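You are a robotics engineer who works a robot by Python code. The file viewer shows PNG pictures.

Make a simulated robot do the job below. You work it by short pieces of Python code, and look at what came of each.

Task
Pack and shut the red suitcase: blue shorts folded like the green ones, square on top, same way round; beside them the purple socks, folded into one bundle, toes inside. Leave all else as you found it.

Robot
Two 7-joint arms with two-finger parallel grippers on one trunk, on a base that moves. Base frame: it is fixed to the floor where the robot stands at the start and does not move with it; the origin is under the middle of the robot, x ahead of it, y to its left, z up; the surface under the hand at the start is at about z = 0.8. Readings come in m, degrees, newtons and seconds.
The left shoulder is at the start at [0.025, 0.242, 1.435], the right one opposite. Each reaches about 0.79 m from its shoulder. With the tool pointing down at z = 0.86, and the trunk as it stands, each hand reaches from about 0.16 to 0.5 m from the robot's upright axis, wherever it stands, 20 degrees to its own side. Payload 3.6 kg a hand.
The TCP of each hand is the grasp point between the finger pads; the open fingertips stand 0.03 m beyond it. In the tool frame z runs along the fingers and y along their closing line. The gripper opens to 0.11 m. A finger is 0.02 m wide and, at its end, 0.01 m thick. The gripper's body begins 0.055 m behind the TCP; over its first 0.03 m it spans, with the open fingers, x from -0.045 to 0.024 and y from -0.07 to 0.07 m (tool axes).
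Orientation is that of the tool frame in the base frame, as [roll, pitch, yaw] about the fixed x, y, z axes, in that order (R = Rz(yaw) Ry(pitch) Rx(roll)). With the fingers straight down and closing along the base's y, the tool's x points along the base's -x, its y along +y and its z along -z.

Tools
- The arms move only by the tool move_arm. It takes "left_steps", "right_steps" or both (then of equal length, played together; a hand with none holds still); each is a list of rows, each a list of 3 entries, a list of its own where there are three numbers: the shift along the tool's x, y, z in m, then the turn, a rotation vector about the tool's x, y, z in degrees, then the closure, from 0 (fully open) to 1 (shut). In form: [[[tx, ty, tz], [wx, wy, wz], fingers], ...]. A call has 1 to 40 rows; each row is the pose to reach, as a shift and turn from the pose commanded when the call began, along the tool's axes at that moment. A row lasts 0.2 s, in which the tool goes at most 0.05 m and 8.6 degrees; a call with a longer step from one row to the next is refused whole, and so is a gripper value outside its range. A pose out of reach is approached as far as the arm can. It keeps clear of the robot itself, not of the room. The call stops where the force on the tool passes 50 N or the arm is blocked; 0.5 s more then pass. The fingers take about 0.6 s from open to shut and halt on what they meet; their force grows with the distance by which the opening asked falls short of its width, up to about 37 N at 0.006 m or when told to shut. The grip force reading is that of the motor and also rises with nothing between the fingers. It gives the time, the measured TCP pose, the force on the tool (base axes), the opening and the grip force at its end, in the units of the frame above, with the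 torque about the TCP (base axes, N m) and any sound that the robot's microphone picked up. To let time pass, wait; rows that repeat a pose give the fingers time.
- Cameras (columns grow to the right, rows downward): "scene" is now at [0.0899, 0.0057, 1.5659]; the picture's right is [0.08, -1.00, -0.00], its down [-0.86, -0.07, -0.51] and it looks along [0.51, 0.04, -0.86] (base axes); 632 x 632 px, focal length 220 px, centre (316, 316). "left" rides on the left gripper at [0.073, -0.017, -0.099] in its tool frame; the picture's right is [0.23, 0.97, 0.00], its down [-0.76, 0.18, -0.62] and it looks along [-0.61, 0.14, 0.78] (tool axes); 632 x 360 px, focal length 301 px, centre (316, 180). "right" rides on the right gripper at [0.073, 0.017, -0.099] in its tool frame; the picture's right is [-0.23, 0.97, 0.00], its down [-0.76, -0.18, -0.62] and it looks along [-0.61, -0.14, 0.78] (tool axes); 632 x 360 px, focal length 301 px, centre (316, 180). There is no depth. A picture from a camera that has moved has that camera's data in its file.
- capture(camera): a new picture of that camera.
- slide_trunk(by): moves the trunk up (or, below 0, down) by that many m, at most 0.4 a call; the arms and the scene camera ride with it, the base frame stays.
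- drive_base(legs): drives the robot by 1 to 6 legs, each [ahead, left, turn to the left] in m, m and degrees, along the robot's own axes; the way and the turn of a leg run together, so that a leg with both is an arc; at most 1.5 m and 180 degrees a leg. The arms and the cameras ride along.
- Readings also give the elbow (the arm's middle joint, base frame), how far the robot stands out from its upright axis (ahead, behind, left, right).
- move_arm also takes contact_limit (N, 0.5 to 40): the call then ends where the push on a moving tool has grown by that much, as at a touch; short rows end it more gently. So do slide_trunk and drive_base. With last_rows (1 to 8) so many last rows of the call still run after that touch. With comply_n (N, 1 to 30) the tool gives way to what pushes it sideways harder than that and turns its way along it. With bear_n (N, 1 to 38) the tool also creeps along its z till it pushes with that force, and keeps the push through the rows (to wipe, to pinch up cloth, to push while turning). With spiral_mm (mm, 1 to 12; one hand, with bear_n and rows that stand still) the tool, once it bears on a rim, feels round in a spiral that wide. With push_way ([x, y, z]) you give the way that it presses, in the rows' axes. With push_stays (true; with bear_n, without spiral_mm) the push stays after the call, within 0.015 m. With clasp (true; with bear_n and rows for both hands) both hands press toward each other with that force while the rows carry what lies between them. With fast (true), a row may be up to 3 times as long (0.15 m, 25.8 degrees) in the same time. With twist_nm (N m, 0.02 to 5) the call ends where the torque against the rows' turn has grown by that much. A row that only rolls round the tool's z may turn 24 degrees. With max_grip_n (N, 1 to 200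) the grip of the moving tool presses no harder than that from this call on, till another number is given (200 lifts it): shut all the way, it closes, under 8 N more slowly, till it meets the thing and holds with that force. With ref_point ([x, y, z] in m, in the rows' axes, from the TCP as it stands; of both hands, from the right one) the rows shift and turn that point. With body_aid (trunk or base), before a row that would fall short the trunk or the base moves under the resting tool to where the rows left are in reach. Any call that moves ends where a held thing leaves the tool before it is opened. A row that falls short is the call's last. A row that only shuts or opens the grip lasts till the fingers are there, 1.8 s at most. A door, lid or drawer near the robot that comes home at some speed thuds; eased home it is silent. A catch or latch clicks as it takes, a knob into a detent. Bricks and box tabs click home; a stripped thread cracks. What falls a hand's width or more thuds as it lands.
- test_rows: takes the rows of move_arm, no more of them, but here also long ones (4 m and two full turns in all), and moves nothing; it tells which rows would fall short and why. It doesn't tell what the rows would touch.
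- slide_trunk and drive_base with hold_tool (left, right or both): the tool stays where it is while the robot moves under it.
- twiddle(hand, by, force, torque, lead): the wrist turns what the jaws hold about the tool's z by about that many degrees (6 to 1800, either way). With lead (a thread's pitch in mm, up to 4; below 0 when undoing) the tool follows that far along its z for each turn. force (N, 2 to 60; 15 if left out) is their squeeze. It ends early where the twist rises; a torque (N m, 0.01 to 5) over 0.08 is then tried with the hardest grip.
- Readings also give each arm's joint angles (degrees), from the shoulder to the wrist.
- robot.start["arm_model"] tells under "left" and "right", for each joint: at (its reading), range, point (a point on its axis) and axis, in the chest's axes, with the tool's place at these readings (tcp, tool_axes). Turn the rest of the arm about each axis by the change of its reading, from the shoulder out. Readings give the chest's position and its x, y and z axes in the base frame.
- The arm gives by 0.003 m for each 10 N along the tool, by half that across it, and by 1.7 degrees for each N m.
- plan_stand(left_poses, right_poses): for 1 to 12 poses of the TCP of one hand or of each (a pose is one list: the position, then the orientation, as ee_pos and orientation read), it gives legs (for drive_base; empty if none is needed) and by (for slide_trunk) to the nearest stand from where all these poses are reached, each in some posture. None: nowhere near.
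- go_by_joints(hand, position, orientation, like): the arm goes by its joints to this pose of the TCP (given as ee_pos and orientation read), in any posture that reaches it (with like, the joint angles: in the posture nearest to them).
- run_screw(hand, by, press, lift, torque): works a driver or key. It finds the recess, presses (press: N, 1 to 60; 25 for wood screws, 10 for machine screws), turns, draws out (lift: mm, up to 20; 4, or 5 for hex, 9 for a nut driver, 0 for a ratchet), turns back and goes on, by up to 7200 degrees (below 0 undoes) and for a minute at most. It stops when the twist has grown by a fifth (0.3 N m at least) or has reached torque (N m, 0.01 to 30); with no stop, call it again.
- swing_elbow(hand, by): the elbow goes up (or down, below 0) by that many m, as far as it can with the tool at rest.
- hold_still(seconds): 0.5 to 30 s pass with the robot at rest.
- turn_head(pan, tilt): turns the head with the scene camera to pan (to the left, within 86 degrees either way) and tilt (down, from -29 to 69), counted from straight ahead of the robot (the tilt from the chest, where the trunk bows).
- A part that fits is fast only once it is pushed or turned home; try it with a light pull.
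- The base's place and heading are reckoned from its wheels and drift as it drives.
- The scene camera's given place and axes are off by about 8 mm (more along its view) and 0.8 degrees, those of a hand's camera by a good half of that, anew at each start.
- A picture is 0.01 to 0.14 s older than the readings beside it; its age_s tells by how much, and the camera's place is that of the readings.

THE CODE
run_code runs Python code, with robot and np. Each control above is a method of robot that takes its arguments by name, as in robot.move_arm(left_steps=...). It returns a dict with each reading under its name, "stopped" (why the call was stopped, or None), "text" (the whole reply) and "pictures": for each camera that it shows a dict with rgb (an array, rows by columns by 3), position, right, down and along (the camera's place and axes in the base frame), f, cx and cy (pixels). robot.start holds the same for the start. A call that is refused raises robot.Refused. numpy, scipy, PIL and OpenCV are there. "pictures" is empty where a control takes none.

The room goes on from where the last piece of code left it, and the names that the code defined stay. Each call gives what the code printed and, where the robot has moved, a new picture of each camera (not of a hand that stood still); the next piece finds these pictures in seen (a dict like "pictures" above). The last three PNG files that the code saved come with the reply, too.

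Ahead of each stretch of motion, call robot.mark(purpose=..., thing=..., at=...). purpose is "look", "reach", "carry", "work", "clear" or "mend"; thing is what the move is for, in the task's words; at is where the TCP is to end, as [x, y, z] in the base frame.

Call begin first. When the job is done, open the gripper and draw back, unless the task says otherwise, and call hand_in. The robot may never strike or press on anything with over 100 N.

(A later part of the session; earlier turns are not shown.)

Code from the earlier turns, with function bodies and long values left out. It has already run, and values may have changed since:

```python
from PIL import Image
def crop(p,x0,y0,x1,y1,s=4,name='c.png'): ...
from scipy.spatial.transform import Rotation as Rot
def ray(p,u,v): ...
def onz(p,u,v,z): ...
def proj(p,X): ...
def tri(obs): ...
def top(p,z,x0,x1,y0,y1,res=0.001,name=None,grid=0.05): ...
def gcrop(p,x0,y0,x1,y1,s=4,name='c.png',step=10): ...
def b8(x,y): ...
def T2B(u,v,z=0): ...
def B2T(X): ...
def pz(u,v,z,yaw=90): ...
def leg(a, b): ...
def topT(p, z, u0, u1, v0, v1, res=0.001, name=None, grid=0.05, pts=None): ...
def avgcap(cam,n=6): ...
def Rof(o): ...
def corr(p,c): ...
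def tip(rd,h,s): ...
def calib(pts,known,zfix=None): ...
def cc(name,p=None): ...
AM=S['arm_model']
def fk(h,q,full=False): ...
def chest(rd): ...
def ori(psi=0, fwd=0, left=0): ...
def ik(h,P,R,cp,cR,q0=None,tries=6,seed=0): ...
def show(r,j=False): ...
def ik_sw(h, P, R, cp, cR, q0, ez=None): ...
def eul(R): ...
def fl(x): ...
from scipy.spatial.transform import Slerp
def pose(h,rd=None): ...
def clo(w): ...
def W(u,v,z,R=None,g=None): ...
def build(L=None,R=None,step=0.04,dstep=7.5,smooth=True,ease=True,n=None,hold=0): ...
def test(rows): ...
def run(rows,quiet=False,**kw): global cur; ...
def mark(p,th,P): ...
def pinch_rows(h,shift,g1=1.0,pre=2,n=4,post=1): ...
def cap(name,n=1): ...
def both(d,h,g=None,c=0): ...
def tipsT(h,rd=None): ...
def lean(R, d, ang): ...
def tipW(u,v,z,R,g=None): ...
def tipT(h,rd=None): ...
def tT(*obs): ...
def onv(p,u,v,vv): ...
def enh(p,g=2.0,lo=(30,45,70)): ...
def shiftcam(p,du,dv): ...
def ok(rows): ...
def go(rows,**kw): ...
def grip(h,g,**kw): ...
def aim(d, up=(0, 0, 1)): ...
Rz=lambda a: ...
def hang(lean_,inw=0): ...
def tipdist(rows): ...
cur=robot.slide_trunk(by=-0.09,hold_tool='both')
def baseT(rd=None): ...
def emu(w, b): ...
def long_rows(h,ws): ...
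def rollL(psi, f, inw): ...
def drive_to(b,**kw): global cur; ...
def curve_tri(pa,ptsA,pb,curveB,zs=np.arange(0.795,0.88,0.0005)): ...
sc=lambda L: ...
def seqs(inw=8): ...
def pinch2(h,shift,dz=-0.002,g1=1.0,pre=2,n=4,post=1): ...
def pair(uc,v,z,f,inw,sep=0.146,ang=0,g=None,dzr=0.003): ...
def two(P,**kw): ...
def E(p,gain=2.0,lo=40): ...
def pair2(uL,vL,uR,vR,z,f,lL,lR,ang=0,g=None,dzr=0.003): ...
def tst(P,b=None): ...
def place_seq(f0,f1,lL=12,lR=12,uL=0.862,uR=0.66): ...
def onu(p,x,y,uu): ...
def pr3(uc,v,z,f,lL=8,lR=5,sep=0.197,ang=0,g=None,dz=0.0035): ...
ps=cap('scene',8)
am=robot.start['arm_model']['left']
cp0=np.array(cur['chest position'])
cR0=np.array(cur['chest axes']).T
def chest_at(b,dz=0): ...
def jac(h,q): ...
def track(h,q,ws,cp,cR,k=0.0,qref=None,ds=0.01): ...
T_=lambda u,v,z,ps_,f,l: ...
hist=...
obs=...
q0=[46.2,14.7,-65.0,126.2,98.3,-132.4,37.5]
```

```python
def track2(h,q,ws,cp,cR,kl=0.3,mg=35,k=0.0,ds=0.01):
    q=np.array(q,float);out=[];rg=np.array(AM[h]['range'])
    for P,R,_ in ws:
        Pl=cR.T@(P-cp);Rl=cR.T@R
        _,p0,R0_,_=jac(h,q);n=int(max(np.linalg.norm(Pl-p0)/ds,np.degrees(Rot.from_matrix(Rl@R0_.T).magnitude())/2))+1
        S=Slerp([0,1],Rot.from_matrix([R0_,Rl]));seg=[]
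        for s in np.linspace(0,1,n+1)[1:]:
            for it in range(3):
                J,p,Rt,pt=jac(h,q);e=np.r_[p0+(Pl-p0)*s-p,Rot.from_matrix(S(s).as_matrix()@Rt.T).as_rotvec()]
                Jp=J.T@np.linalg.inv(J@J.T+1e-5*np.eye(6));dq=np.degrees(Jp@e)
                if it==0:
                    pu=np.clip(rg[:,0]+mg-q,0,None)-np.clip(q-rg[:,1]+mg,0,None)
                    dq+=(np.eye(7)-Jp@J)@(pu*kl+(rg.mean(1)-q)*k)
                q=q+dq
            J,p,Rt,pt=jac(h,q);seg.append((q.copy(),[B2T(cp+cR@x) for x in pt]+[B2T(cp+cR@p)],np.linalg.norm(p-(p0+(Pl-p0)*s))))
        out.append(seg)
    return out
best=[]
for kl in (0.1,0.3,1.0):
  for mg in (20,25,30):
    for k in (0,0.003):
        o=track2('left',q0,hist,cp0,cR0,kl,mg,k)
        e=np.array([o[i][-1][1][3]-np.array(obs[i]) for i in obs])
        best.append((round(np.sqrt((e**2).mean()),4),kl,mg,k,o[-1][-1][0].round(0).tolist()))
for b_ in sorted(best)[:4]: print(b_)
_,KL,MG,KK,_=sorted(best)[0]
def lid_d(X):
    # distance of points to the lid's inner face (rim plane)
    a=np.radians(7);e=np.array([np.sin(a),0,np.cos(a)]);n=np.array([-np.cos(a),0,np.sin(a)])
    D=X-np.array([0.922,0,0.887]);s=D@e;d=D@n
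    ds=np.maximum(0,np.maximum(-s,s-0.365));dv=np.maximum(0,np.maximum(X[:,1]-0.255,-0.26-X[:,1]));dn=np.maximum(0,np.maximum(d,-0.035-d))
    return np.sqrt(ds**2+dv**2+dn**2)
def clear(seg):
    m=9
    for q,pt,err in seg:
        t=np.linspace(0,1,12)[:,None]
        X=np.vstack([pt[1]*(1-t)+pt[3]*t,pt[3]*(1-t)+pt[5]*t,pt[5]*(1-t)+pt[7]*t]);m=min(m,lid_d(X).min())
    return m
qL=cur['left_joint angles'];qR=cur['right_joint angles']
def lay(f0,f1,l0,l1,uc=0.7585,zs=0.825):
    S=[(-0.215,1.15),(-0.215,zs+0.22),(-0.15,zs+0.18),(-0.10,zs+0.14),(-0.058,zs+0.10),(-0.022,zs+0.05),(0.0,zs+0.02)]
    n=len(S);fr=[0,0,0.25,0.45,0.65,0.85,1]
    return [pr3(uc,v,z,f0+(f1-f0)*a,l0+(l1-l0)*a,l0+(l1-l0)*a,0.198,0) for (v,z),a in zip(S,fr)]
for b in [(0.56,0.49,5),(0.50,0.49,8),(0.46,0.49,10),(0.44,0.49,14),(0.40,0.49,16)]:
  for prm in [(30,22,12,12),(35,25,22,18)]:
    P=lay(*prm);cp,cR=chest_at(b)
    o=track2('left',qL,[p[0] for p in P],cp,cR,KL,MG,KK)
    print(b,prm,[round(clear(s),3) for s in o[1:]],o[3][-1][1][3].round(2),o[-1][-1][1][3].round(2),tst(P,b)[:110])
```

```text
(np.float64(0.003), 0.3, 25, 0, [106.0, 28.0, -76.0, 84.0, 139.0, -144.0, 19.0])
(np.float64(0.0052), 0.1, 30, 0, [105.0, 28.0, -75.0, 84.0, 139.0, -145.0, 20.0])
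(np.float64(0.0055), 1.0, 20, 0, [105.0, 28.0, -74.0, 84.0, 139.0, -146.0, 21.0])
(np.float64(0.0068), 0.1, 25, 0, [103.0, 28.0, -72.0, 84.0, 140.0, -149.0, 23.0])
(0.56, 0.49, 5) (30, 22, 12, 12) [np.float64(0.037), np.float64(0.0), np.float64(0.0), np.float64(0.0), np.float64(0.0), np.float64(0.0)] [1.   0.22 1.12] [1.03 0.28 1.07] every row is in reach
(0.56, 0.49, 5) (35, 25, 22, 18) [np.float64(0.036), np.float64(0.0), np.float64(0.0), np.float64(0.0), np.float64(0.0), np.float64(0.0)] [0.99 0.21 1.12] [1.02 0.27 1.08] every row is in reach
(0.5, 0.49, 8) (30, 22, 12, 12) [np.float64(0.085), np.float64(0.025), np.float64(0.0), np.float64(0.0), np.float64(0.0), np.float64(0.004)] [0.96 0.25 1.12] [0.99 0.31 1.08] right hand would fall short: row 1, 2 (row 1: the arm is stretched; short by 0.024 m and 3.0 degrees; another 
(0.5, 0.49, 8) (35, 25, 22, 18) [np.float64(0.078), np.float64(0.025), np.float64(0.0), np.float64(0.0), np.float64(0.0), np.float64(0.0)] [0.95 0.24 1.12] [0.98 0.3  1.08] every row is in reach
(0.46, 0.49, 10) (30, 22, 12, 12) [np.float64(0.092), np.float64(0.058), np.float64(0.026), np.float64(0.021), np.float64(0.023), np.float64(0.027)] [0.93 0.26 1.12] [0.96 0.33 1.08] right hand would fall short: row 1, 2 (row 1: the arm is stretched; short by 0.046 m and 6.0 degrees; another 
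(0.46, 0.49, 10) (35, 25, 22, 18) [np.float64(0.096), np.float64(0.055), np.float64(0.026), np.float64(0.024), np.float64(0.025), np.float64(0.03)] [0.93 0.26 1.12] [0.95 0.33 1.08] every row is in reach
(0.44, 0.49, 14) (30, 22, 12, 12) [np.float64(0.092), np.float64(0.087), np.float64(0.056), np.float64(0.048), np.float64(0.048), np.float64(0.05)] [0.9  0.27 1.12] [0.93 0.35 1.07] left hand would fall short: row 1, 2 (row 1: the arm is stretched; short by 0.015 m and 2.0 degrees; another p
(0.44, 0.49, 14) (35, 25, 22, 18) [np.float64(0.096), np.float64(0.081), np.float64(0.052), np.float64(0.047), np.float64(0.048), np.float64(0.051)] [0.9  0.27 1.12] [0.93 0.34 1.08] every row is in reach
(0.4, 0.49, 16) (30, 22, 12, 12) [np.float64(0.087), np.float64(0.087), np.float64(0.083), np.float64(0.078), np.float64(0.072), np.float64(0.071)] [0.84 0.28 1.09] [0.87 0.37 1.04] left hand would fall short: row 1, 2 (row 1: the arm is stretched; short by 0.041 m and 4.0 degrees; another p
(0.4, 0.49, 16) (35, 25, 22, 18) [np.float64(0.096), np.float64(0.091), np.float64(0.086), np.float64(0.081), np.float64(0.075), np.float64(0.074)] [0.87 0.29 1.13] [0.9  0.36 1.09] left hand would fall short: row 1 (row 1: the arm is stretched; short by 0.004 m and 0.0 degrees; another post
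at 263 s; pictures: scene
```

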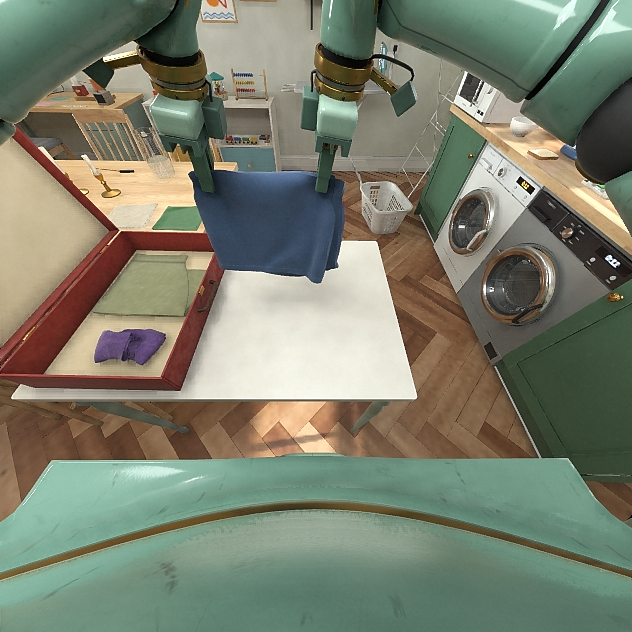

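```python
def swing(h,q,dz,cp,cR):
    q=np.array(q,float);rg=np.array(AM[h]['range']);J,p0,R0_,pt=jac(h,q);z0=(cR@pt[3])[2]
    for it in range(400):
        J,p,Rt,pt=jac(h,q)
        if (cR@pt[3])[2]-z0<=dz: break
        n=np.linalg.svd(J)[2][-1]
        z1=(cR@jac(h,q+n*0.5)[3][3])[2]-(cR@pt[3])[2]
        if abs(z1)<1e-5: break
        qn=q-np.sign(z1)*n*1.0
        for _ in range(2):
            J,p,Rt,_p=jac(h,qn);qn=qn+np.degrees(np.linalg.pinv(J)@np.r_[p0-p,Rot.from_matrix(R0_@Rt.T).as_rotvec()])
        if np.min(np.minimum(qn-rg[:,0],rg[:,1]-qn))<6: break
        q=qn
    return q,(cR@jac(h,q)[3][3])[2]-z0
for b in [(0.56,0.49,5),(0.52,0.49,8),(0.48,0.49,10)]:
  for prm in [(35,25,15,12),(35,25,20,12)]:
   for dz in (-0.06,-0.10,-0.14):
    P=lay(*prm);cp,cR=chest_at(b)
    o=track2('left',qL,[P[0][0]],cp,cR,KL,MG,KK);q1=o[-1][-1][0]
    q2,d=swing('left',q1,dz,cp,cR)
    o=track2('left',q2,[p[0] for p in P],cp,cR,KL,MG,KK)
    print(b,prm,round(d,3),q2.round(0),[float(round(clear(s),3)) for s in o],o[0][-1][1][3].round(2),o[3][-1][1][3].round(2),o[-1][-1][1][3].round(2),o[-1][-1][0].round(0))
   print(tst(P,b)[:110])
```

```text
(0.56, 0.49, 5) (35, 25, 15, 12) -0.061 [  80.    5.  -20.   62.   47. -121.  -43.] [0.103, 0.081, 0.065, 0.055, 0.051, 0.053, 0.056] [0.85 0.14 1.16] [0.88 0.24 0.99] [0.9  0.35 0.94] [  22.   19.  -20.  109.   44. -118.  -33.]
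(0.56, 0.49, 5) (35, 25, 15, 12) -0.069 [  78.   -5.   -2.   62.   27. -120.  -55.] [0.106, 0.093, 0.088, 0.083, 0.078, 0.072, 0.071] [0.81 0.14 1.15] [0.82 0.24 0.98] [0.84 0.35 0.92] [  19.    5.   -8.  109.   33. -118.  -48.]
(0.56, 0.49, 5) (35, 25, 15, 12) -0.069 [  78.   -5.   -2.   62.   27. -120.  -55.] [0.106, 0.093, 0.088, 0.083, 0.078, 0.072, 0.071] [0.81 0.14 1.15] [0.82 0.24 0.98] [0.84 0.35 0.92] [  19.    5.   -8.  109.   33. -118.  -48.]
every row is in reach
(0.56, 0.49, 5) (35, 25, 20, 12) -0.06 [  81.    7.  -27.   62.   47. -121.  -40.] [0.099, 0.077, 0.054, 0.04, 0.033, 0.036, 0.04] [0.86 0.14 1.16] [0.9  0.24 1.  ] [0.93 0.34 0.95] [  24.   23.  -25.  109.   48. -117.  -29.]
(0.56, 0.49, 5) (35, 25, 20, 12) -0.075 [  78.   -6.   -3.   62.   21. -119.  -56.] [0.108, 0.096, 0.09, 0.085, 0.079, 0.072, 0.071] [0.8  0.14 1.14] [0.81 0.25 0.98] [0.84 0.36 0.92] [  19.    5.   -8.  109.   33. -118.  -49.]
(0.56, 0.49, 5) (35, 25, 20, 12) -0.075 [  78.   -6.   -3.   62.   21. -119.  -56.] [0.108, 0.096, 0.09, 0.085, 0.079, 0.072, 0.071] [0.8  0.14 1.14] [0.81 0.25 0.98] [0.84 0.36 0.92] [  19.    5.   -8.  109.   33. -118.  -49.]
every row is in reach
(0.52, 0.49, 8) (35, 25, 15, 12) -0.058 [  81.   -4.   -2.   55.   26. -114.  -60.] [0.106, 0.093, 0.088, 0.083, 0.078, 0.072, 0.071] [0.79 0.15 1.16] [0.79 0.25 0.99] [0.81 0.36 0.92] [  21.    5.   -5.  106.   33. -115.  -56.]
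(0.52, 0.49, 8) (35, 25, 15, 12) -0.058 [  81.   -4.   -2.   55.   26. -114.  -60.] [0.106, 0.093, 0.088, 0.083, 0.078, 0.072, 0.071] [0.79 0.15 1.16] [0.79 0.25 0.99] [0.81 0.36 0.92] [  21.    5.   -5.  106.   33. -115.  -56.]
(0.52, 0.49, 8) (35, 25, 15, 12) -0.058 [  81.   -4.   -2.   55.   26. -114.  -60.] [0.106, 0.093, 0.088, 0.083, 0.078, 0.072, 0.071] [0.79 0.15 1.16] [0.79 0.25 0.99] [0.81 0.36 0.92] [  21.    5.   -5.  106.   33. -115.  -56.]
every row is in reach
(0.52, 0.49, 8) (35, 25, 20, 12) -0.06 [  81.    1.  -16.   55.   35. -114.  -53.] [0.108, 0.096, 0.09, 0.085, 0.079, 0.072, 0.071] [0.81 0.15 1.16] [0.82 0.25 0.99] [0.84 0.36 0.93] [  22.   12.  -11.  106.   39. -115.  -49.]
(0.52, 0.49, 8) (35, 25, 20, 12) -0.065 [  80.   -5.   -2.   55.   20. -113.  -61.] [0.108, 0.096, 0.09, 0.085, 0.079, 0.072, 0.071] [0.78 0.15 1.16] [0.79 0.25 0.99] [0.8  0.36 0.92] [  21.    4.   -5.  106.   33. -115.  -57.]
(0.52, 0.49, 8) (35, 25, 20, 12) -0.065 [  80.   -5.   -2.   55.   20. -113.  -61.] [0.108, 0.096, 0.09, 0.085, 0.079, 0.072, 0.071] [0.78 0.15 1.16] [0.79 0.25 0.99] [0.8  0.36 0.92] [  21.    4.   -5.  106.   33. -115.  -57.]
every row is in reach
(0.48, 0.49, 10) (35, 25, 15, 12) -0.048 [  84.   -2.   -1.   48.   25. -108.  -66.] [0.106, 0.093, 0.088, 0.083, 0.078, 0.072, 0.071] [0.77 0.16 1.18] [0.77 0.25 0.99] [0.77 0.36 0.93] [  23.    4.   -0.  102.   33. -112.  -64.]
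(0.48, 0.49, 10) (35, 25, 15, 12) -0.048 [  84.   -2.   -1.   48.   25. -108.  -66.] [0.106, 0.093, 0.088, 0.083, 0.078, 0.072, 0.071] [0.77 0.16 1.18] [0.77 0.25 0.99] [0.77 0.36 0.93] [  23.    4.   -0.  102.   33. -112.  -64.]
(0.48, 0.49, 10) (35, 25, 15, 12) -0.048 [  84.   -2.   -1.   48.   25. -108.  -66.] [0.106, 0.093, 0.088, 0.083, 0.078, 0.072, 0.071] [0.77 0.16 1.18] [0.77 0.25 0.99] [0.77 0.36 0.93] [  23.    4.   -0.  102.   33. -112.  -64.]
every row is in reach
(0.48, 0.49, 10) (35, 25, 20, 12) -0.054 [  83.   -4.   -1.   49.   19. -107.  -67.] [0.108, 0.096, 0.09, 0.085, 0.079, 0.072, 0.071] [0.76 0.16 1.17] [0.76 0.25 0.99] [0.77 0.36 0.93] [  23.    4.    0.  102.   33. -112.  -65.]
(0.48, 0.49, 10) (35, 25, 20, 12) -0.054 [  83.   -4.   -1.   49.   19. -107.  -67.] [0.108, 0.096, 0.09, 0.085, 0.079, 0.072, 0.071] [0.76 0.16 1.17] [0.76 0.25 0.99] [0.77 0.36 0.93] [  23.    4.    0.  102.   33. -112.  -65.]
(0.48, 0.49, 10) (35, 25, 20, 12) -0.054 [  83.   -4.   -1.   49.   19. -107.  -67.] [0.108, 0.096, 0.09, 0.085, 0.079, 0.072, 0.071] [0.76 0.16 1.17] [0.76 0.25 0.99] [0.77 0.36 0.93] [  23.    4.    0.  102.   33. -112.  -65.]
every row is in reach
at 263 s; pictures: scene
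```

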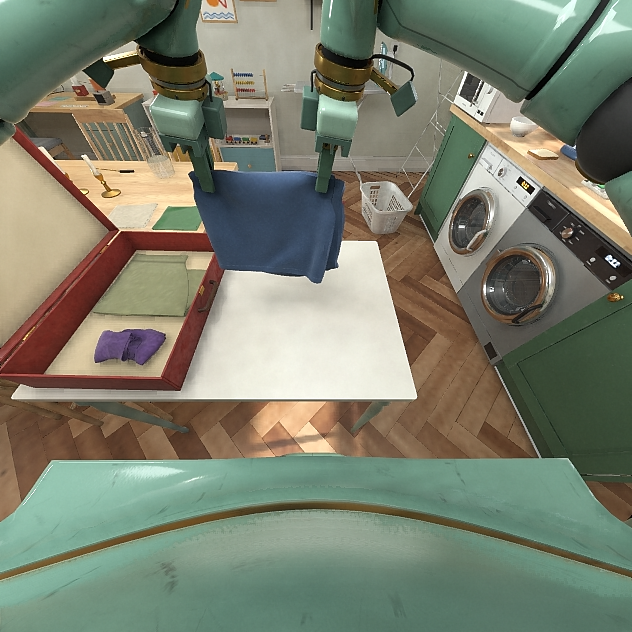

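```python
def box_d(X):
    lo=np.array([0.563,-0.26,0.7]);hi=np.array([0.92,0.253,0.885]);return np.linalg.norm(np.maximum(0,np.maximum(lo-X,X-hi)),axis=1)
def clear2(o):
    m=[9,9]
    for seg in o:
      for q,pt,err in seg:
        t=np.linspace(0,1,12)[:,None]
        X=np.vstack([pt[1]*(1-t)+pt[3]*t,pt[3]*(1-t)+pt[5]*t]);m=[min(m[0],lid_d(X).min()),min(m[1],box_d(X).min())]
    return np.round(m,3)
for b in [(0.52,0.49,8),(0.49,0.49,10),(0.47,0.49,11)]:
  for prm in [(35,22,18,12),(35,14,18,14)]:
   P=lay(*prm);cp,cR=chest_at(b)
   o=track2('left',qL,[P[0][0]],cp,cR,KL,MG,KK);q1=o[-1][-1][0]
   for dz in (-0.03,-0.045,-0.055,-0.1):
    q2,d=swing('left',q1,dz,cp,cR)
    o=track2('left',q2,[p[0] for p in P],cp,cR,KL,MG,KK)
    print(b,prm,round(d,3),clear2(o),o[0][-1][1][3].round(2),o[3][-1][1][3].round(2),o[-1][-1][1][3].round(2))
   o=track2('right',qR,[p[1] for p in P],cp,cR,KL,MG,KK)
   print('   right',clear2(o),o[-1][-1][1][3].round(2),o[-1][-1][0].round(0),tst(P,b)[:110])
```

```text
(0.52, 0.49, 8) (35, 22, 18, 12) -0.031 [0.006 0.134] [0.86 0.16 1.19] [0.93 0.25 1.05] [0.96 0.33 1.01]
(0.52, 0.49, 8) (35, 22, 18, 12) -0.046 [0.045 0.104] [0.84 0.16 1.18] [0.89 0.25 1.02] [0.91 0.34 0.97]
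(0.52, 0.49, 8) (35, 22, 18, 12) -0.055 [0.09  0.086] [0.82 0.15 1.17] [0.84 0.25 1.  ] [0.86 0.35 0.94]
(0.52, 0.49, 8) (35, 22, 18, 12) -0.062 [0.127 0.078] [0.78 0.15 1.16] [0.79 0.25 0.99] [0.8  0.35 0.93]
   right [0.324 0.163] [0.33 0.1  1.11] [  78.    4.  -99.   85. -155.   81.  166.] every row is in reach
(0.52, 0.49, 8) (35, 14, 18, 14) -0.031 [0.01  0.133] [0.86 0.16 1.19] [0.92 0.24 1.06] [0.94 0.3  1.01]
(0.52, 0.49, 8) (35, 14, 18, 14) -0.046 [0.055 0.098] [0.84 0.16 1.18] [0.88 0.24 1.02] [0.89 0.32 0.97]
(0.52, 0.49, 8) (35, 14, 18, 14) -0.055 [0.103 0.081] [0.82 0.15 1.17] [0.83 0.24 1.  ] [0.83 0.32 0.94]
(0.52, 0.49, 8) (35, 14, 18, 14) -0.062 [0.136 0.077] [0.78 0.15 1.16] [0.79 0.24 1.  ] [0.79 0.32 0.94]
   right [0.333 0.171] [0.33 0.1  1.11] [  76.    6.  -94.   81. -146.   79.  157.] every row is in reach
(0.49, 0.49, 10) (35, 22, 18, 12) -0.03 [0.039 0.129] [0.83 0.17 1.2 ] [0.9  0.26 1.05] [0.93 0.34 1.  ]
(0.49, 0.49, 10) (35, 22, 18, 12) -0.045 [0.095 0.094] [0.81 0.16 1.18] [0.84 0.26 1.01] [0.85 0.35 0.95]
(0.49, 0.49, 10) (35, 22, 18, 12) -0.053 [0.128 0.081] [0.77 0.16 1.17] [0.77 0.25 1.  ] [0.78 0.35 0.93]
(0.49, 0.49, 10) (35, 22, 18, 12) -0.053 [0.128 0.081] [0.77 0.16 1.17] [0.77 0.25 1.  ] [0.78 0.35 0.93]
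   right [0.324 0.163] [0.33 0.1  1.11] [  78.    1.  -99.   81. -155.   81.  166.] every row is in reach
(0.49, 0.49, 10) (35, 14, 18, 14) -0.03 [0.044 0.127] [0.83 0.17 1.2 ] [0.89 0.25 1.05] [0.91 0.32 1.  ]
(0.49, 0.49, 10) (35, 14, 18, 14) -0.045 [0.108 0.09 ] [0.81 0.16 1.18] [0.83 0.25 1.02] [0.83 0.32 0.96]
(0.49, 0.49, 10) (35, 14, 18, 14) -0.053 [0.136 0.081] [0.77 0.16 1.17] [0.77 0.24 1.01] [0.77 0.32 0.94]
(0.49, 0.49, 10) (35, 14, 18, 14) -0.053 [0.136 0.081] [0.77 0.16 1.17] [0.77 0.24 1.01] [0.77 0.32 0.94]
   right [0.333 0.171] [0.33 0.1  1.11] [  76.    3.  -94.   77. -146.   79.  158.] every row is in reach
(0.47, 0.49, 11) (35, 22, 18, 12) -0.031 [0.065 0.122] [0.81 0.17 1.2 ] [0.87 0.26 1.04] [0.9  0.35 0.99]
(0.47, 0.49, 11) (35, 22, 18, 12) -0.045 [0.128 0.085] [0.78 0.16 1.19] [0.78 0.25 1.  ] [0.78 0.35 0.94]
(0.47, 0.49, 11) (35, 22, 18, 12) -0.047 [0.128 0.082] [0.76 0.16 1.18] [0.76 0.25 1.  ] [0.76 0.34 0.94]
(0.47, 0.49, 11) (35, 22, 18, 12) -0.047 [0.128 0.082] [0.76 0.16 1.18] [0.76 0.25 1.  ] [0.76 0.34 0.94]
   right [0.324 0.163] [0.33 0.1  1.12] [  78.   -1.  -99.   77. -154.   81.  166.] every row is in reach
(0.47, 0.49, 11) (35, 14, 18, 14) -0.031 [0.071 0.12 ] [0.81 0.17 1.2 ] [0.86 0.25 1.05] [0.88 0.33 0.99]
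(0.47, 0.49, 11) (35, 14, 18, 14) -0.045 [0.136 0.085] [0.78 0.16 1.19] [0.78 0.24 1.01] [0.77 0.32 0.95]
(0.47, 0.49, 11) (35, 14, 18, 14) -0.047 [0.136 0.083] [0.76 0.16 1.18] [0.76 0.24 1.01] [0.75 0.32 0.95]
(0.47, 0.49, 11) (35, 14, 18, 14) -0.047 [0.136 0.083] [0.76 0.16 1.18] [0.76 0.24 1.01] [0.75 0.32 0.95]
   right [0.333 0.171] [0.33 0.1  1.11] [  76.    0.  -93.   74. -145.   79.  158.] every row is in reach
at 263 s; pictures: scene
```

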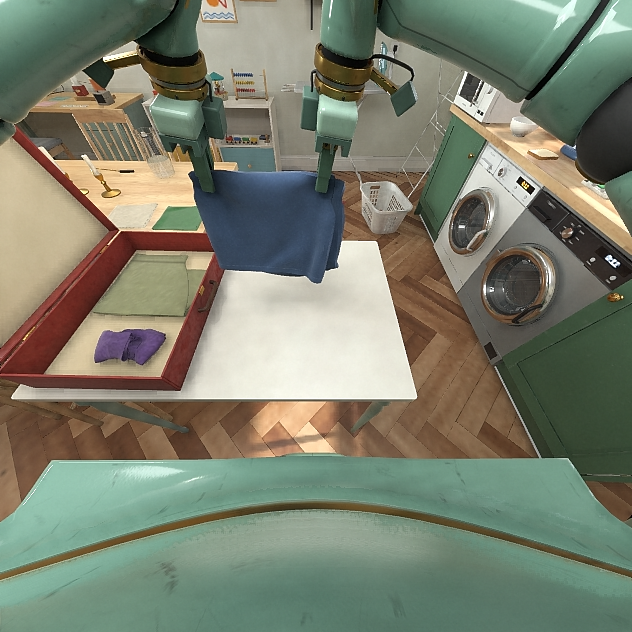

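```python
B=(0.49,0.49,10)
P0=pr3(0.74,-0.195,1.155,33,17,17,0.198,0)
rows=build(L=[emu(P0[0],B)],R=[emu(P0[1],B)],step=0.025,dstep=4)
mark('carry','blue shorts: to the suitcase',T2B(0.84,-0.19,1.18))
r=go(rows);show(cur,True)
q1=cur['left_joint angles'];cp,cR=chest_at(B);P=lay(35,18,18,13)
for dz in (-0.04,-0.05,-0.06,-0.07,-0.08,-0.1):
    q2,d=swing('left',q1,dz,cp,cR)
    o=track2('left',q2,[p[0] for p in P],cp,cR,KL,MG,KK)
    print(round(d,3),q2.round(0),clear2(o),o[0][-1][1][3].round(2),o[3][-1][1][3].round(2),o[-1][-1][1][3].round(2))
```

```text
left [ 0.4627 -0.1596  1.1787] z [ 0.18 -0.57 -0.8 ] y [-0.23 -0.82  0.53] F [-1.7, 1.0, -0.9] w 0.0096 gf 34.2 elbow [0.55 0.19 1.22] 
right [ 0.2676 -0.1248  1.1817] z [ 0.18 -0.57 -0.8 ] y [ 0.22  0.82 -0.53] F [0.9, -0.9, -1.4] w 0.0106 gf 36.3 elbow [0.04 0.19 1.27] 
clock 265.0 stopped None base [0.244 0.559] -90.1 chest [0.243 0.513 1.223] out [0.74, 0.31, 0.39, 0.3]
["left joints allow a turn about the tool's z of: [130.0, -250.0]", "right joints allow a turn about the tool's z of: [50.0, -300.0]"]
left [ 0.4627 -0.1596  1.1787] z [ 0.18 -0.57 -0.8 ] y [-0.23 -0.82  0.53] F [-1.7, 1.0, -0.9] w 0.0096 gf 34.2 elbow [0.55 0.19 1.22] [94.4, 17.6, -58.1, 56.2, 76.1, -108.4, -37.3]
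right [ 0.2676 -0.1248  1.1817] z [ 0.18 -0.57 -0.8 ] y [ 0.22  0.82 -0.53] F [0.9, -0.9, -1.4] w 0.0106 gf 36.3 elbow [0.04 0.19 1.27] [105.8, -1.7, -81.5, 47.6, -132.9, 84.3, 126.3]
clock 265.0 stopped None base [0.244 0.559] -90.1 chest [0.243 0.513 1.223] out [0.74, 0.31, 0.39, 0.3]
["left joints allow a turn about the tool's z of: [130.0, -250.0]", "right joints allow a turn about the tool's z of: [50.0, -300.0]"]
-0.04 [  85.    8.  -30.   56.   56. -118.  -44.] [0.057 0.115] [0.83 0.17 1.19] [0.88 0.25 1.04] [0.9  0.33 0.98]
-0.05 [  83.    4.  -21.   56.   46. -120.  -49.] [0.095 0.095] [0.81 0.16 1.18] [0.84 0.25 1.01] [0.85 0.34 0.96]
-0.058 [  81.   -5.   -2.   56.   26. -118.  -60.] [0.132 0.08 ] [0.78 0.16 1.17] [0.78 0.25 1.  ] [0.78 0.33 0.94]
-0.058 [  81.   -5.   -2.   56.   26. -118.  -60.] [0.132 0.08 ] [0.78 0.16 1.17] [0.78 0.25 1.  ] [0.78 0.33 0.94]
-0.058 [  81.   -5.   -2.   56.   26. -118.  -60.] [0.132 0.08 ] [0.78 0.16 1.17] [0.78 0.25 1.  ] [0.78 0.33 0.94]
-0.058 [  81.   -5.   -2.   56.   26. -118.  -60.] [0.132 0.08 ] [0.78 0.16 1.17] [0.78 0.25 1.  ] [0.78 0.33 0.94]
at 265 s; pictures: scene, right, left
```

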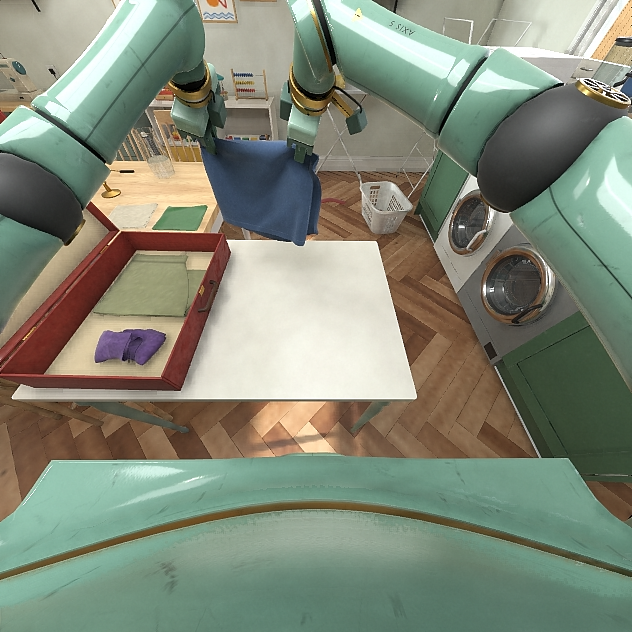

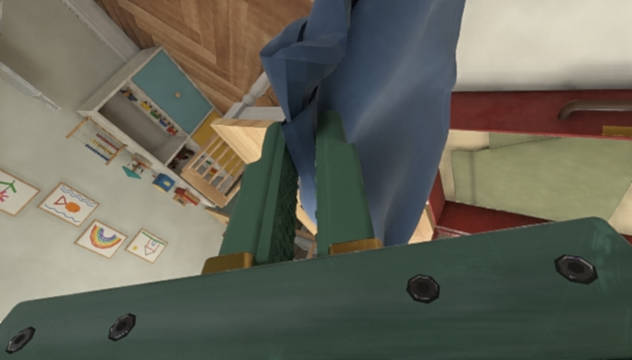

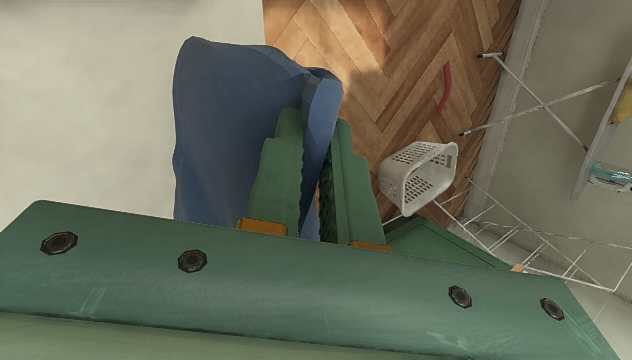

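```python
cur=robot.swing_elbow(hand='left',by=-0.051);show(cur,True)
q2=cur['left_joint angles'];cp0=np.array(cur['chest position']);cR0=np.array(cur['chest axes']).T
cp,cR=chest_at(B);o=track2('left',q2,[p[0] for p in P],cp,cR,KL,MG,KK)
c=clear2(o);print(c,o[0][-1][1][3].round(2),o[3][-1][1][3].round(2),o[-1][-1][1][3].round(2))
if c[0]>0.08:
    drive_to(B)
    print(tipT('left'),tipT('right'))
    ps=cap('scene',8);pl=cap('left',3); pr=cap('right',3)
    topT(E(ps,1.6,20),0.822,0.54,0.96,-0.28,0.26,res=0.0006,name='a.png')
```

```text
left [ 0.4626 -0.1588  1.1787] z [ 0.18 -0.57 -0.8 ] y [-0.23 -0.81  0.53] F [-1.9, 1.7, -0.8] w 0.0096 gf 34.3 elbow [0.51 0.18 1.18] [84.0, 6.4, -25.6, 56.6, 51.5, -119.1, -46.3]
right [ 0.2677 -0.1242  1.1816] z [ 0.18 -0.57 -0.8 ] y [ 0.22  0.82 -0.53] F [1.5, -1.1, -1.3] w 0.0106 gf 36.6 elbow [0.04 0.19 1.27] [105.9, -1.5, -81.6, 47.8, -132.9, 84.4, 126.3]
clock 268.2 stopped None base [0.244 0.559] -90.1 chest [0.244 0.513 1.222] out [0.74, 0.31, 0.33, 0.3]
[0.074 0.104] [0.82 0.17 1.19] [0.86 0.25 1.03] [0.88 0.34 0.97]
at 268 s; pictures: scene
```

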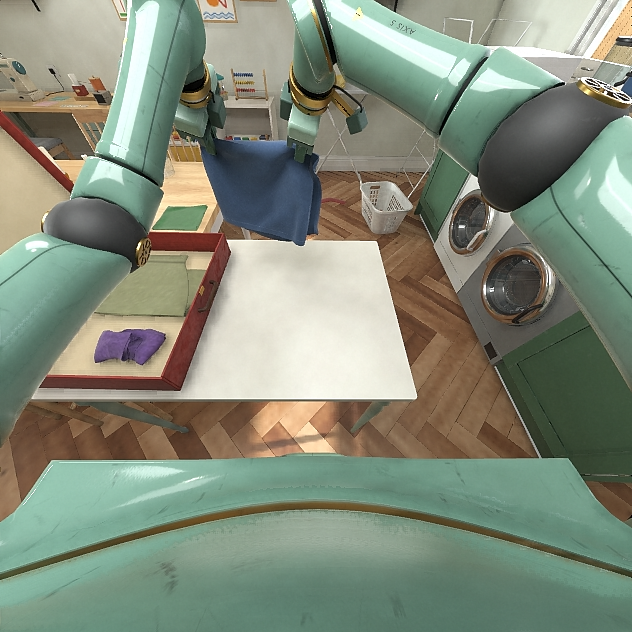

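```python
P=lay(36,18,19,13)
for b in [(0.48,0.49,11),(0.47,0.49,11),(0.465,0.49,12),(0.455,0.49,12)]:
    cp,cR=chest_at(b);o=track2('left',q2,[p[0] for p in P],cp,cR,KL,MG,KK)
    c=clear2(o);t=tst(P,b);print(b,c,o[-1][-1][1][3].round(2),t[:100])
    if c[0]>0.092 and 'every row' in t: break
else: raise RuntimeError('none')
B=b
drive_to(B)
print(tipT('left'),tipT('right'))
ps=cap('scene',8);pl=cap('left',3); pr=cap('right',3)
topT(E(ps,1.6,20),0.822,0.54,0.96,-0.28,0.26,res=0.0006,name='a.png')
```

```text
(0.48, 0.49, 11) [0.079 0.108] [0.87 0.34 0.97] every row is in reach
(0.47, 0.49, 11) [0.084 0.11 ] [0.87 0.34 0.98] every row is in reach
(0.465, 0.49, 12) [0.087 0.112] [0.86 0.34 0.98] every row is in reach
(0.455, 0.49, 12) [0.091 0.115] [0.86 0.34 0.98] every row is in reach
Traceback (most recent call last):
  File "code129", line 6, in <module>
    else: raise RuntimeError('none')
          ^^^^^^^^^^^^^^^^^^^^^^^^^^
RuntimeError: none
at 269 s; pictures: scene
```

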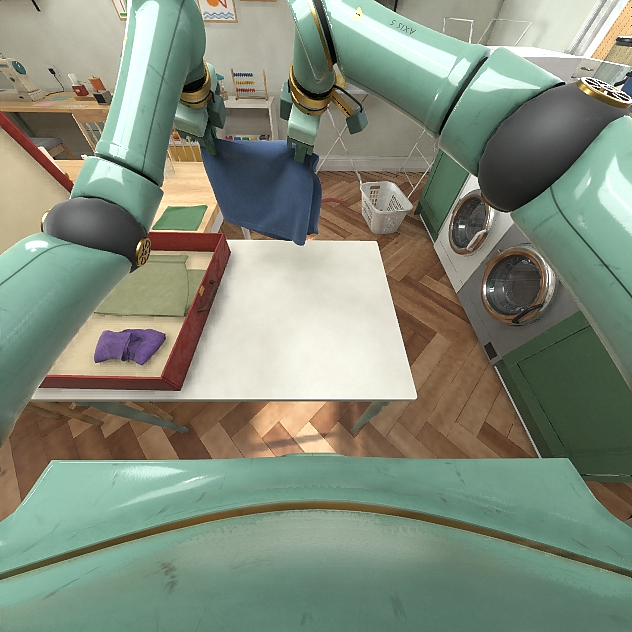

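```python
B=(0.46,0.49,12)
drive_to(B)
print(tipT('left'),tipT('right'))
cp0=np.array(cur['chest position']);cR0=np.array(cur['chest axes']).T
ps=cap('scene',8);pl=cap('left',3); pr=cap('right',3)
topT(E(ps,1.6,20),0.822,0.54,0.96,-0.28,0.26,res=0.0006,name='a.png')
```

```text
left [ 0.8138 -0.1723  1.1789] z [ 0.29 -0.53 -0.8 ] y [-0.06 -0.84  0.53] F [-1.9, 1.0, -0.7] w 0.0096 gf 33.9 elbow [0.79 0.17 1.18] [84.0, 6.5, -25.8, 56.7, 51.5, -119.1, -46.3]
right [ 0.6151 -0.1772  1.1815] z [ 0.29 -0.52 -0.8 ] y [ 0.05  0.85 -0.53] F [1.9, -1.0, -1.5] w 0.0104 gf 35.8 elbow [0.33 0.08 1.27] [105.9, -1.5, -81.5, 47.8, -132.9, 84.4, 126.3]
clock 271.6 stopped None base [0.458 0.485] -78.8 chest [0.466 0.443 1.222] out [0.74, 0.29, 0.33, 0.3]
[ 0.45807065  0.48524951 11.2       ]
[ 0.8225721  -0.18809602  1.15494458] [ 0.62375443 -0.19288574  1.1574286 ]
at 272 s; pictures: scene, right, left, a.png
```

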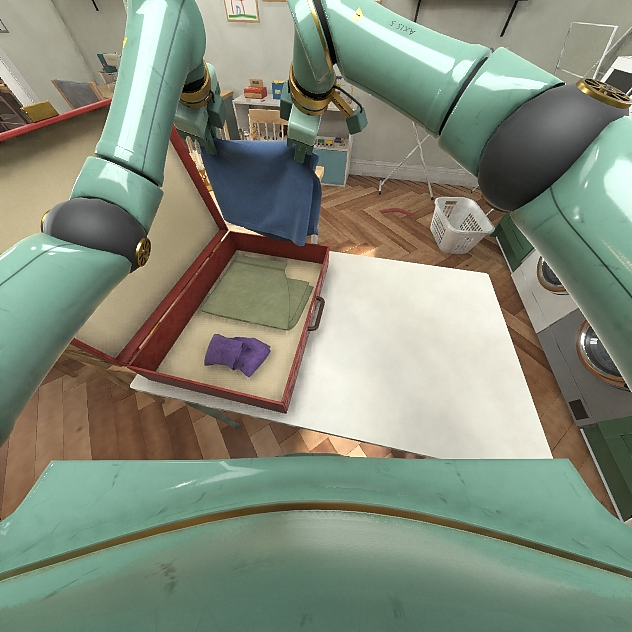

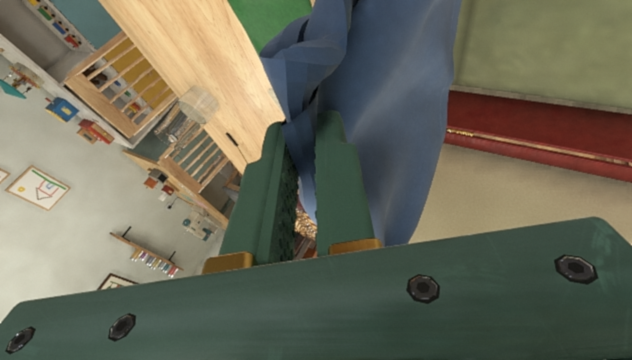

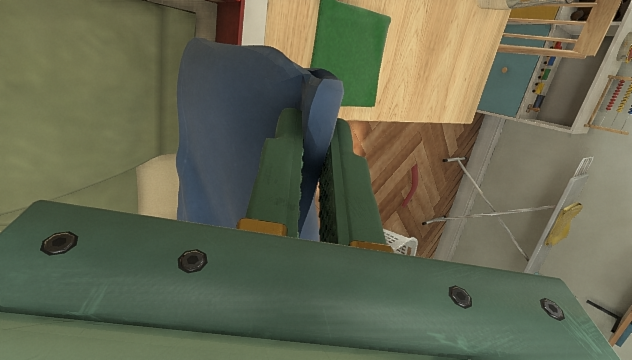

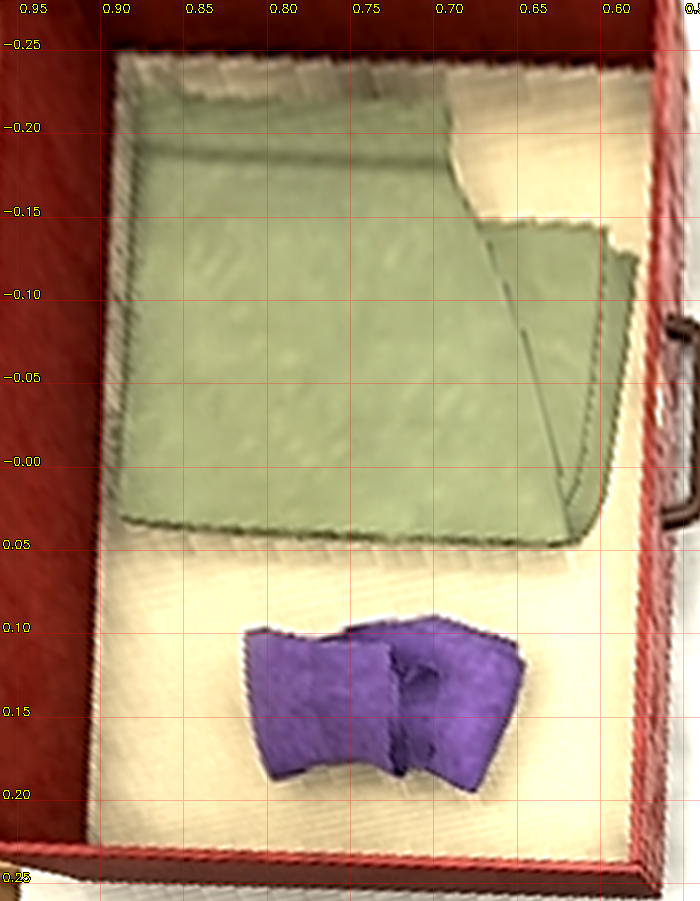

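```python
a=topT(pl,0.822,0.54,0.96,-0.30,0.12,res=0.0007)
b_=topT(pr,0.822,0.54,0.96,-0.30,0.12,res=0.0007)
Image.fromarray(np.hstack([a,b_])).save('a.png')
gcrop(E(ps,2.2,5),185,125,335,265,8,'b.png')
gcrop(E(pl,2.0,5),130,0,370,240,4,'c.png')
print(B2T(np.array(ps['position'])),B2T(np.array(pr['position'])),B2T(np.array(pl['position'])))
```

```text
[0.48517926 0.34522338 1.3548886 ] [ 0.52276856 -0.11794177  1.22894377] [ 0.84987601 -0.09797719  1.27258342]
at 272 s; pictures: a.png, b.png, c.png
```

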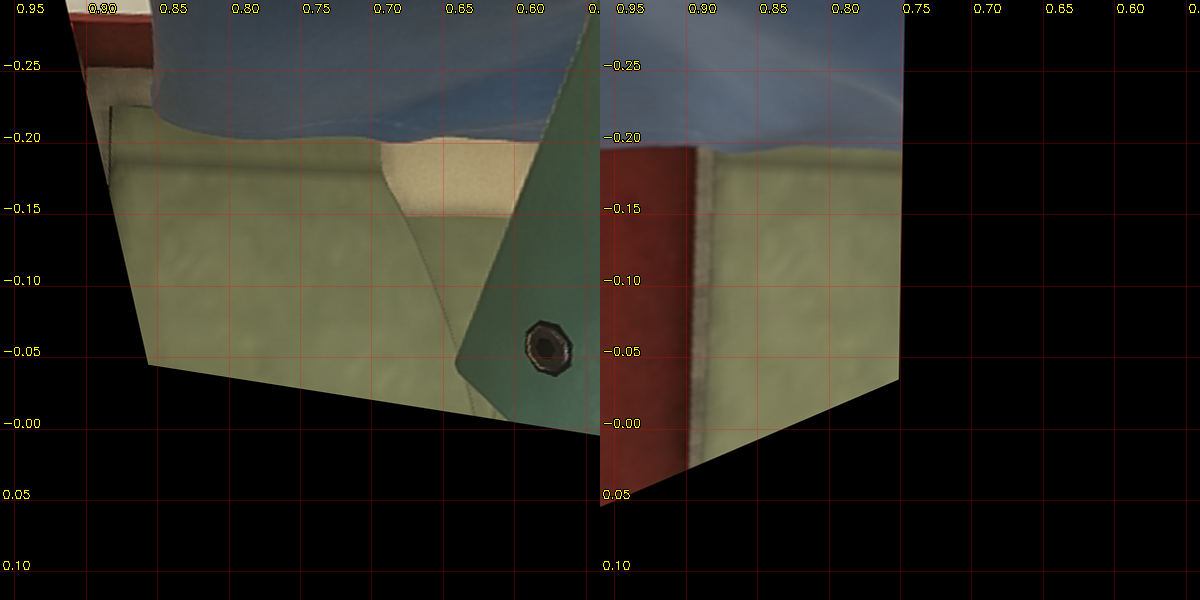

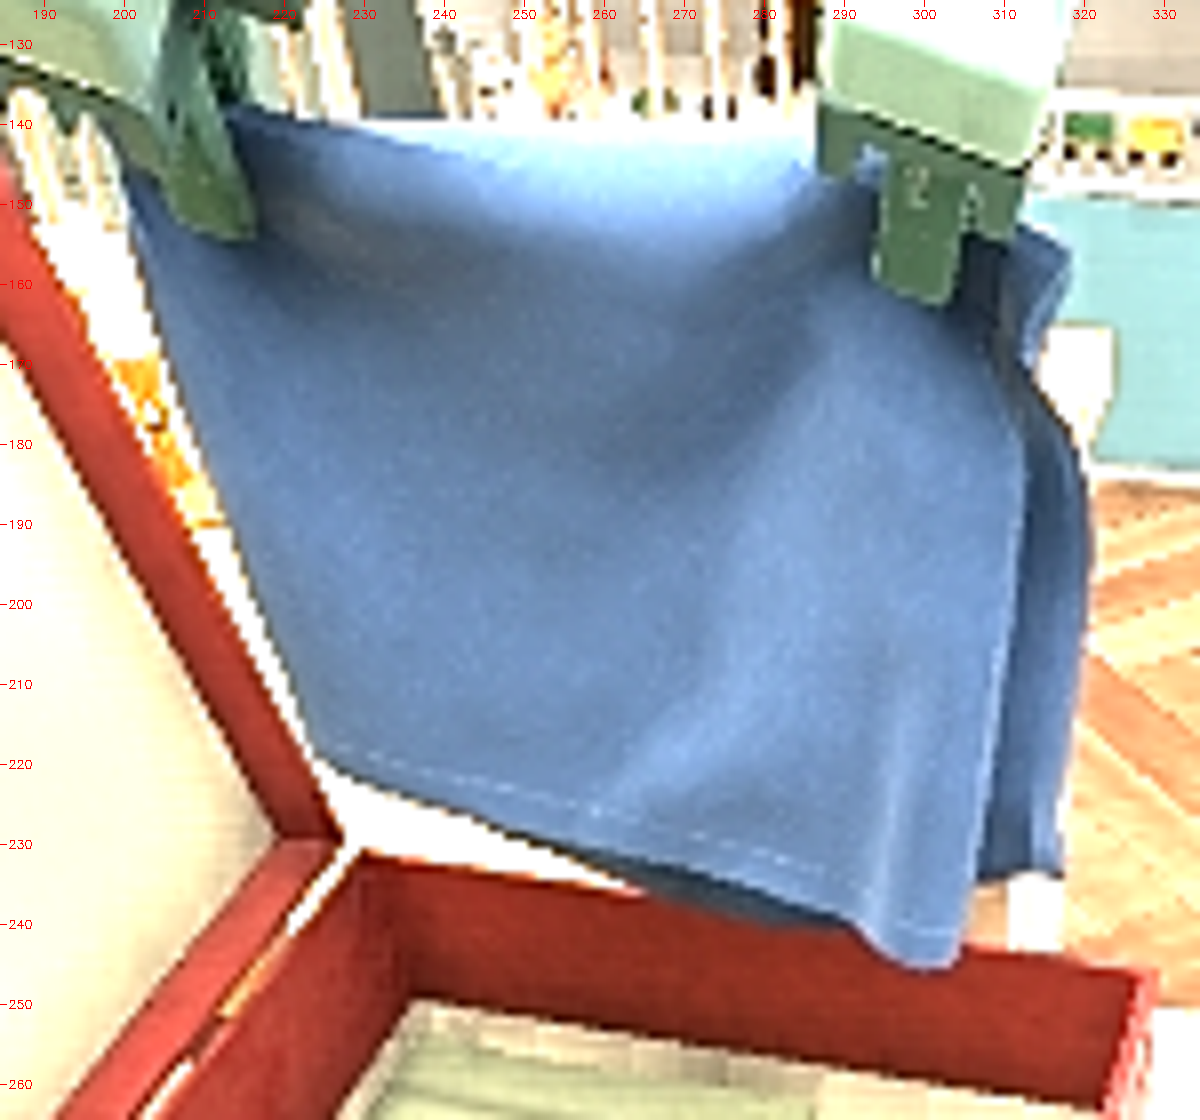

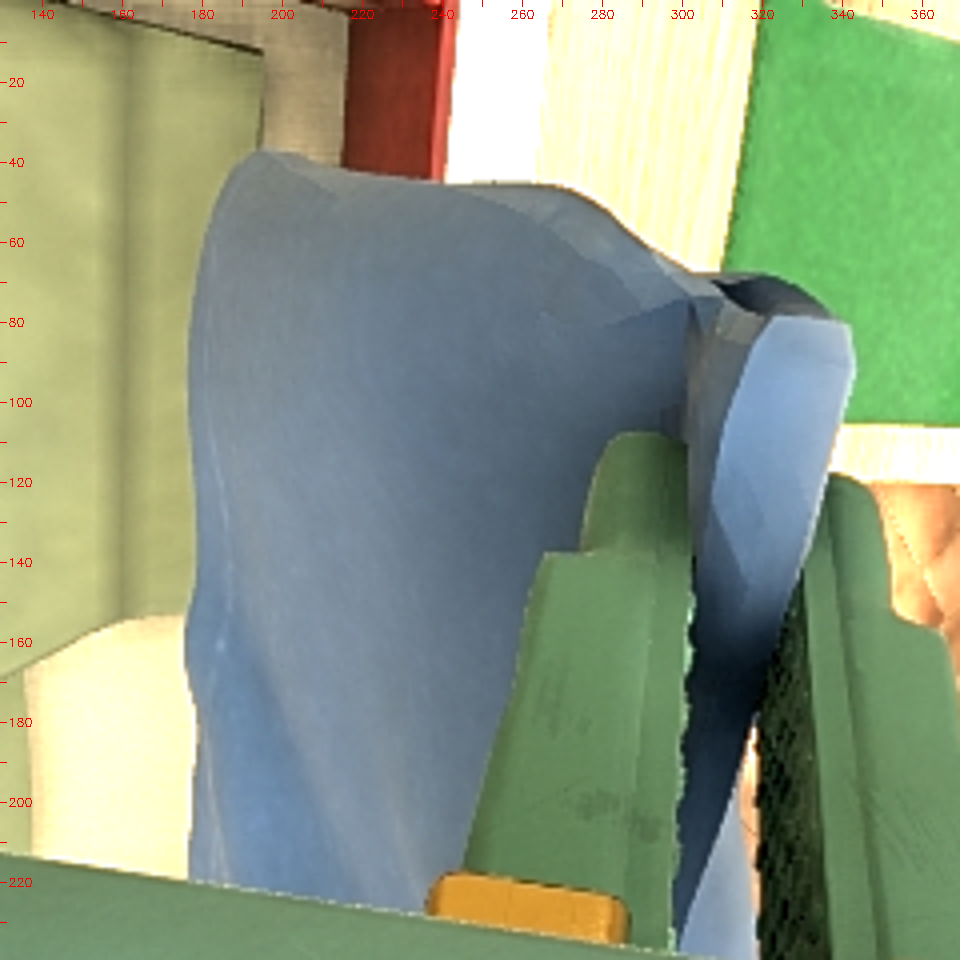

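```python
print('inner hem corner',tT((ps,225.5,220),(pl,196,38)))
for nm,x,y in (('hemL',226,221),('hemM',260,231.5),('hemR',288,238.5),('band sliver',275,238.5),('band sliver',265,235.5),('pleat',300,245),('inner',317,233.5)):
    print(nm,[onv(ps,x,y,vv) for vv in (-0.15,-0.17,-0.19,-0.21)])
for x,y in ((177,90),(177,150),(177,210)):
    print([B2T(onz(pl,x,y,z)).round(3) for z in (0.98,0.96,0.94)])
# green top height
print('green corner',tT((ps,235.5,254),(pl,195,13)))
gcrop(E(ps,1.8,5),190,240,330,340,8,'b.png')
```

```text
inner hem corner (array([ 0.85 , -0.183,  0.983]), np.float64(2.9))
hemL [array([ 0.824, -0.15 ,  1.005]), array([ 0.838, -0.17 ,  0.991]), array([ 0.851, -0.19 ,  0.977]), array([ 0.865, -0.21 ,  0.963])]
hemM [array([ 0.732, -0.15 ,  0.986]), array([ 0.742, -0.17 ,  0.971]), array([ 0.751, -0.19 ,  0.956]), array([ 0.761, -0.21 ,  0.941])]
hemR [array([ 0.653, -0.15 ,  0.975]), array([ 0.66, -0.17,  0.96]), array([ 0.667, -0.19 ,  0.944]), array([ 0.674, -0.21 ,  0.929])]
band sliver [array([ 0.691, -0.15 ,  0.969]), array([ 0.7  , -0.17 ,  0.954]), array([ 0.708, -0.19 ,  0.938]), array([ 0.716, -0.21 ,  0.923])]
band sliver [array([ 0.719, -0.15 ,  0.975]), array([ 0.729, -0.17 ,  0.96 ]), array([ 0.738, -0.19 ,  0.944]), array([ 0.748, -0.21 ,  0.929])]
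pleat [array([ 0.62 , -0.15 ,  0.959]), array([ 0.626, -0.17 ,  0.943]), array([ 0.631, -0.19 ,  0.927]), array([ 0.637, -0.21 ,  0.911])]
inner [array([ 0.573, -0.15 ,  1.002]), array([ 0.576, -0.17 ,  0.988]), array([ 0.58 , -0.19 ,  0.974]), array([ 0.583, -0.21 ,  0.96 ])]
[array([ 0.807, -0.166,  0.98 ]), array([ 0.804, -0.171,  0.96 ]), array([ 0.801, -0.176,  0.94 ])]
[array([ 0.752, -0.166,  0.98 ]), array([ 0.745, -0.17 ,  0.96 ]), array([ 0.738, -0.175,  0.94 ])]
[array([ 0.687, -0.165,  0.98 ]), array([ 0.676, -0.17 ,  0.96 ]), array([ 0.665, -0.174,  0.94 ])]
green corner (array([ 0.883, -0.225,  0.822]), np.float64(0.6))
at 272 s; pictures: b.png
```

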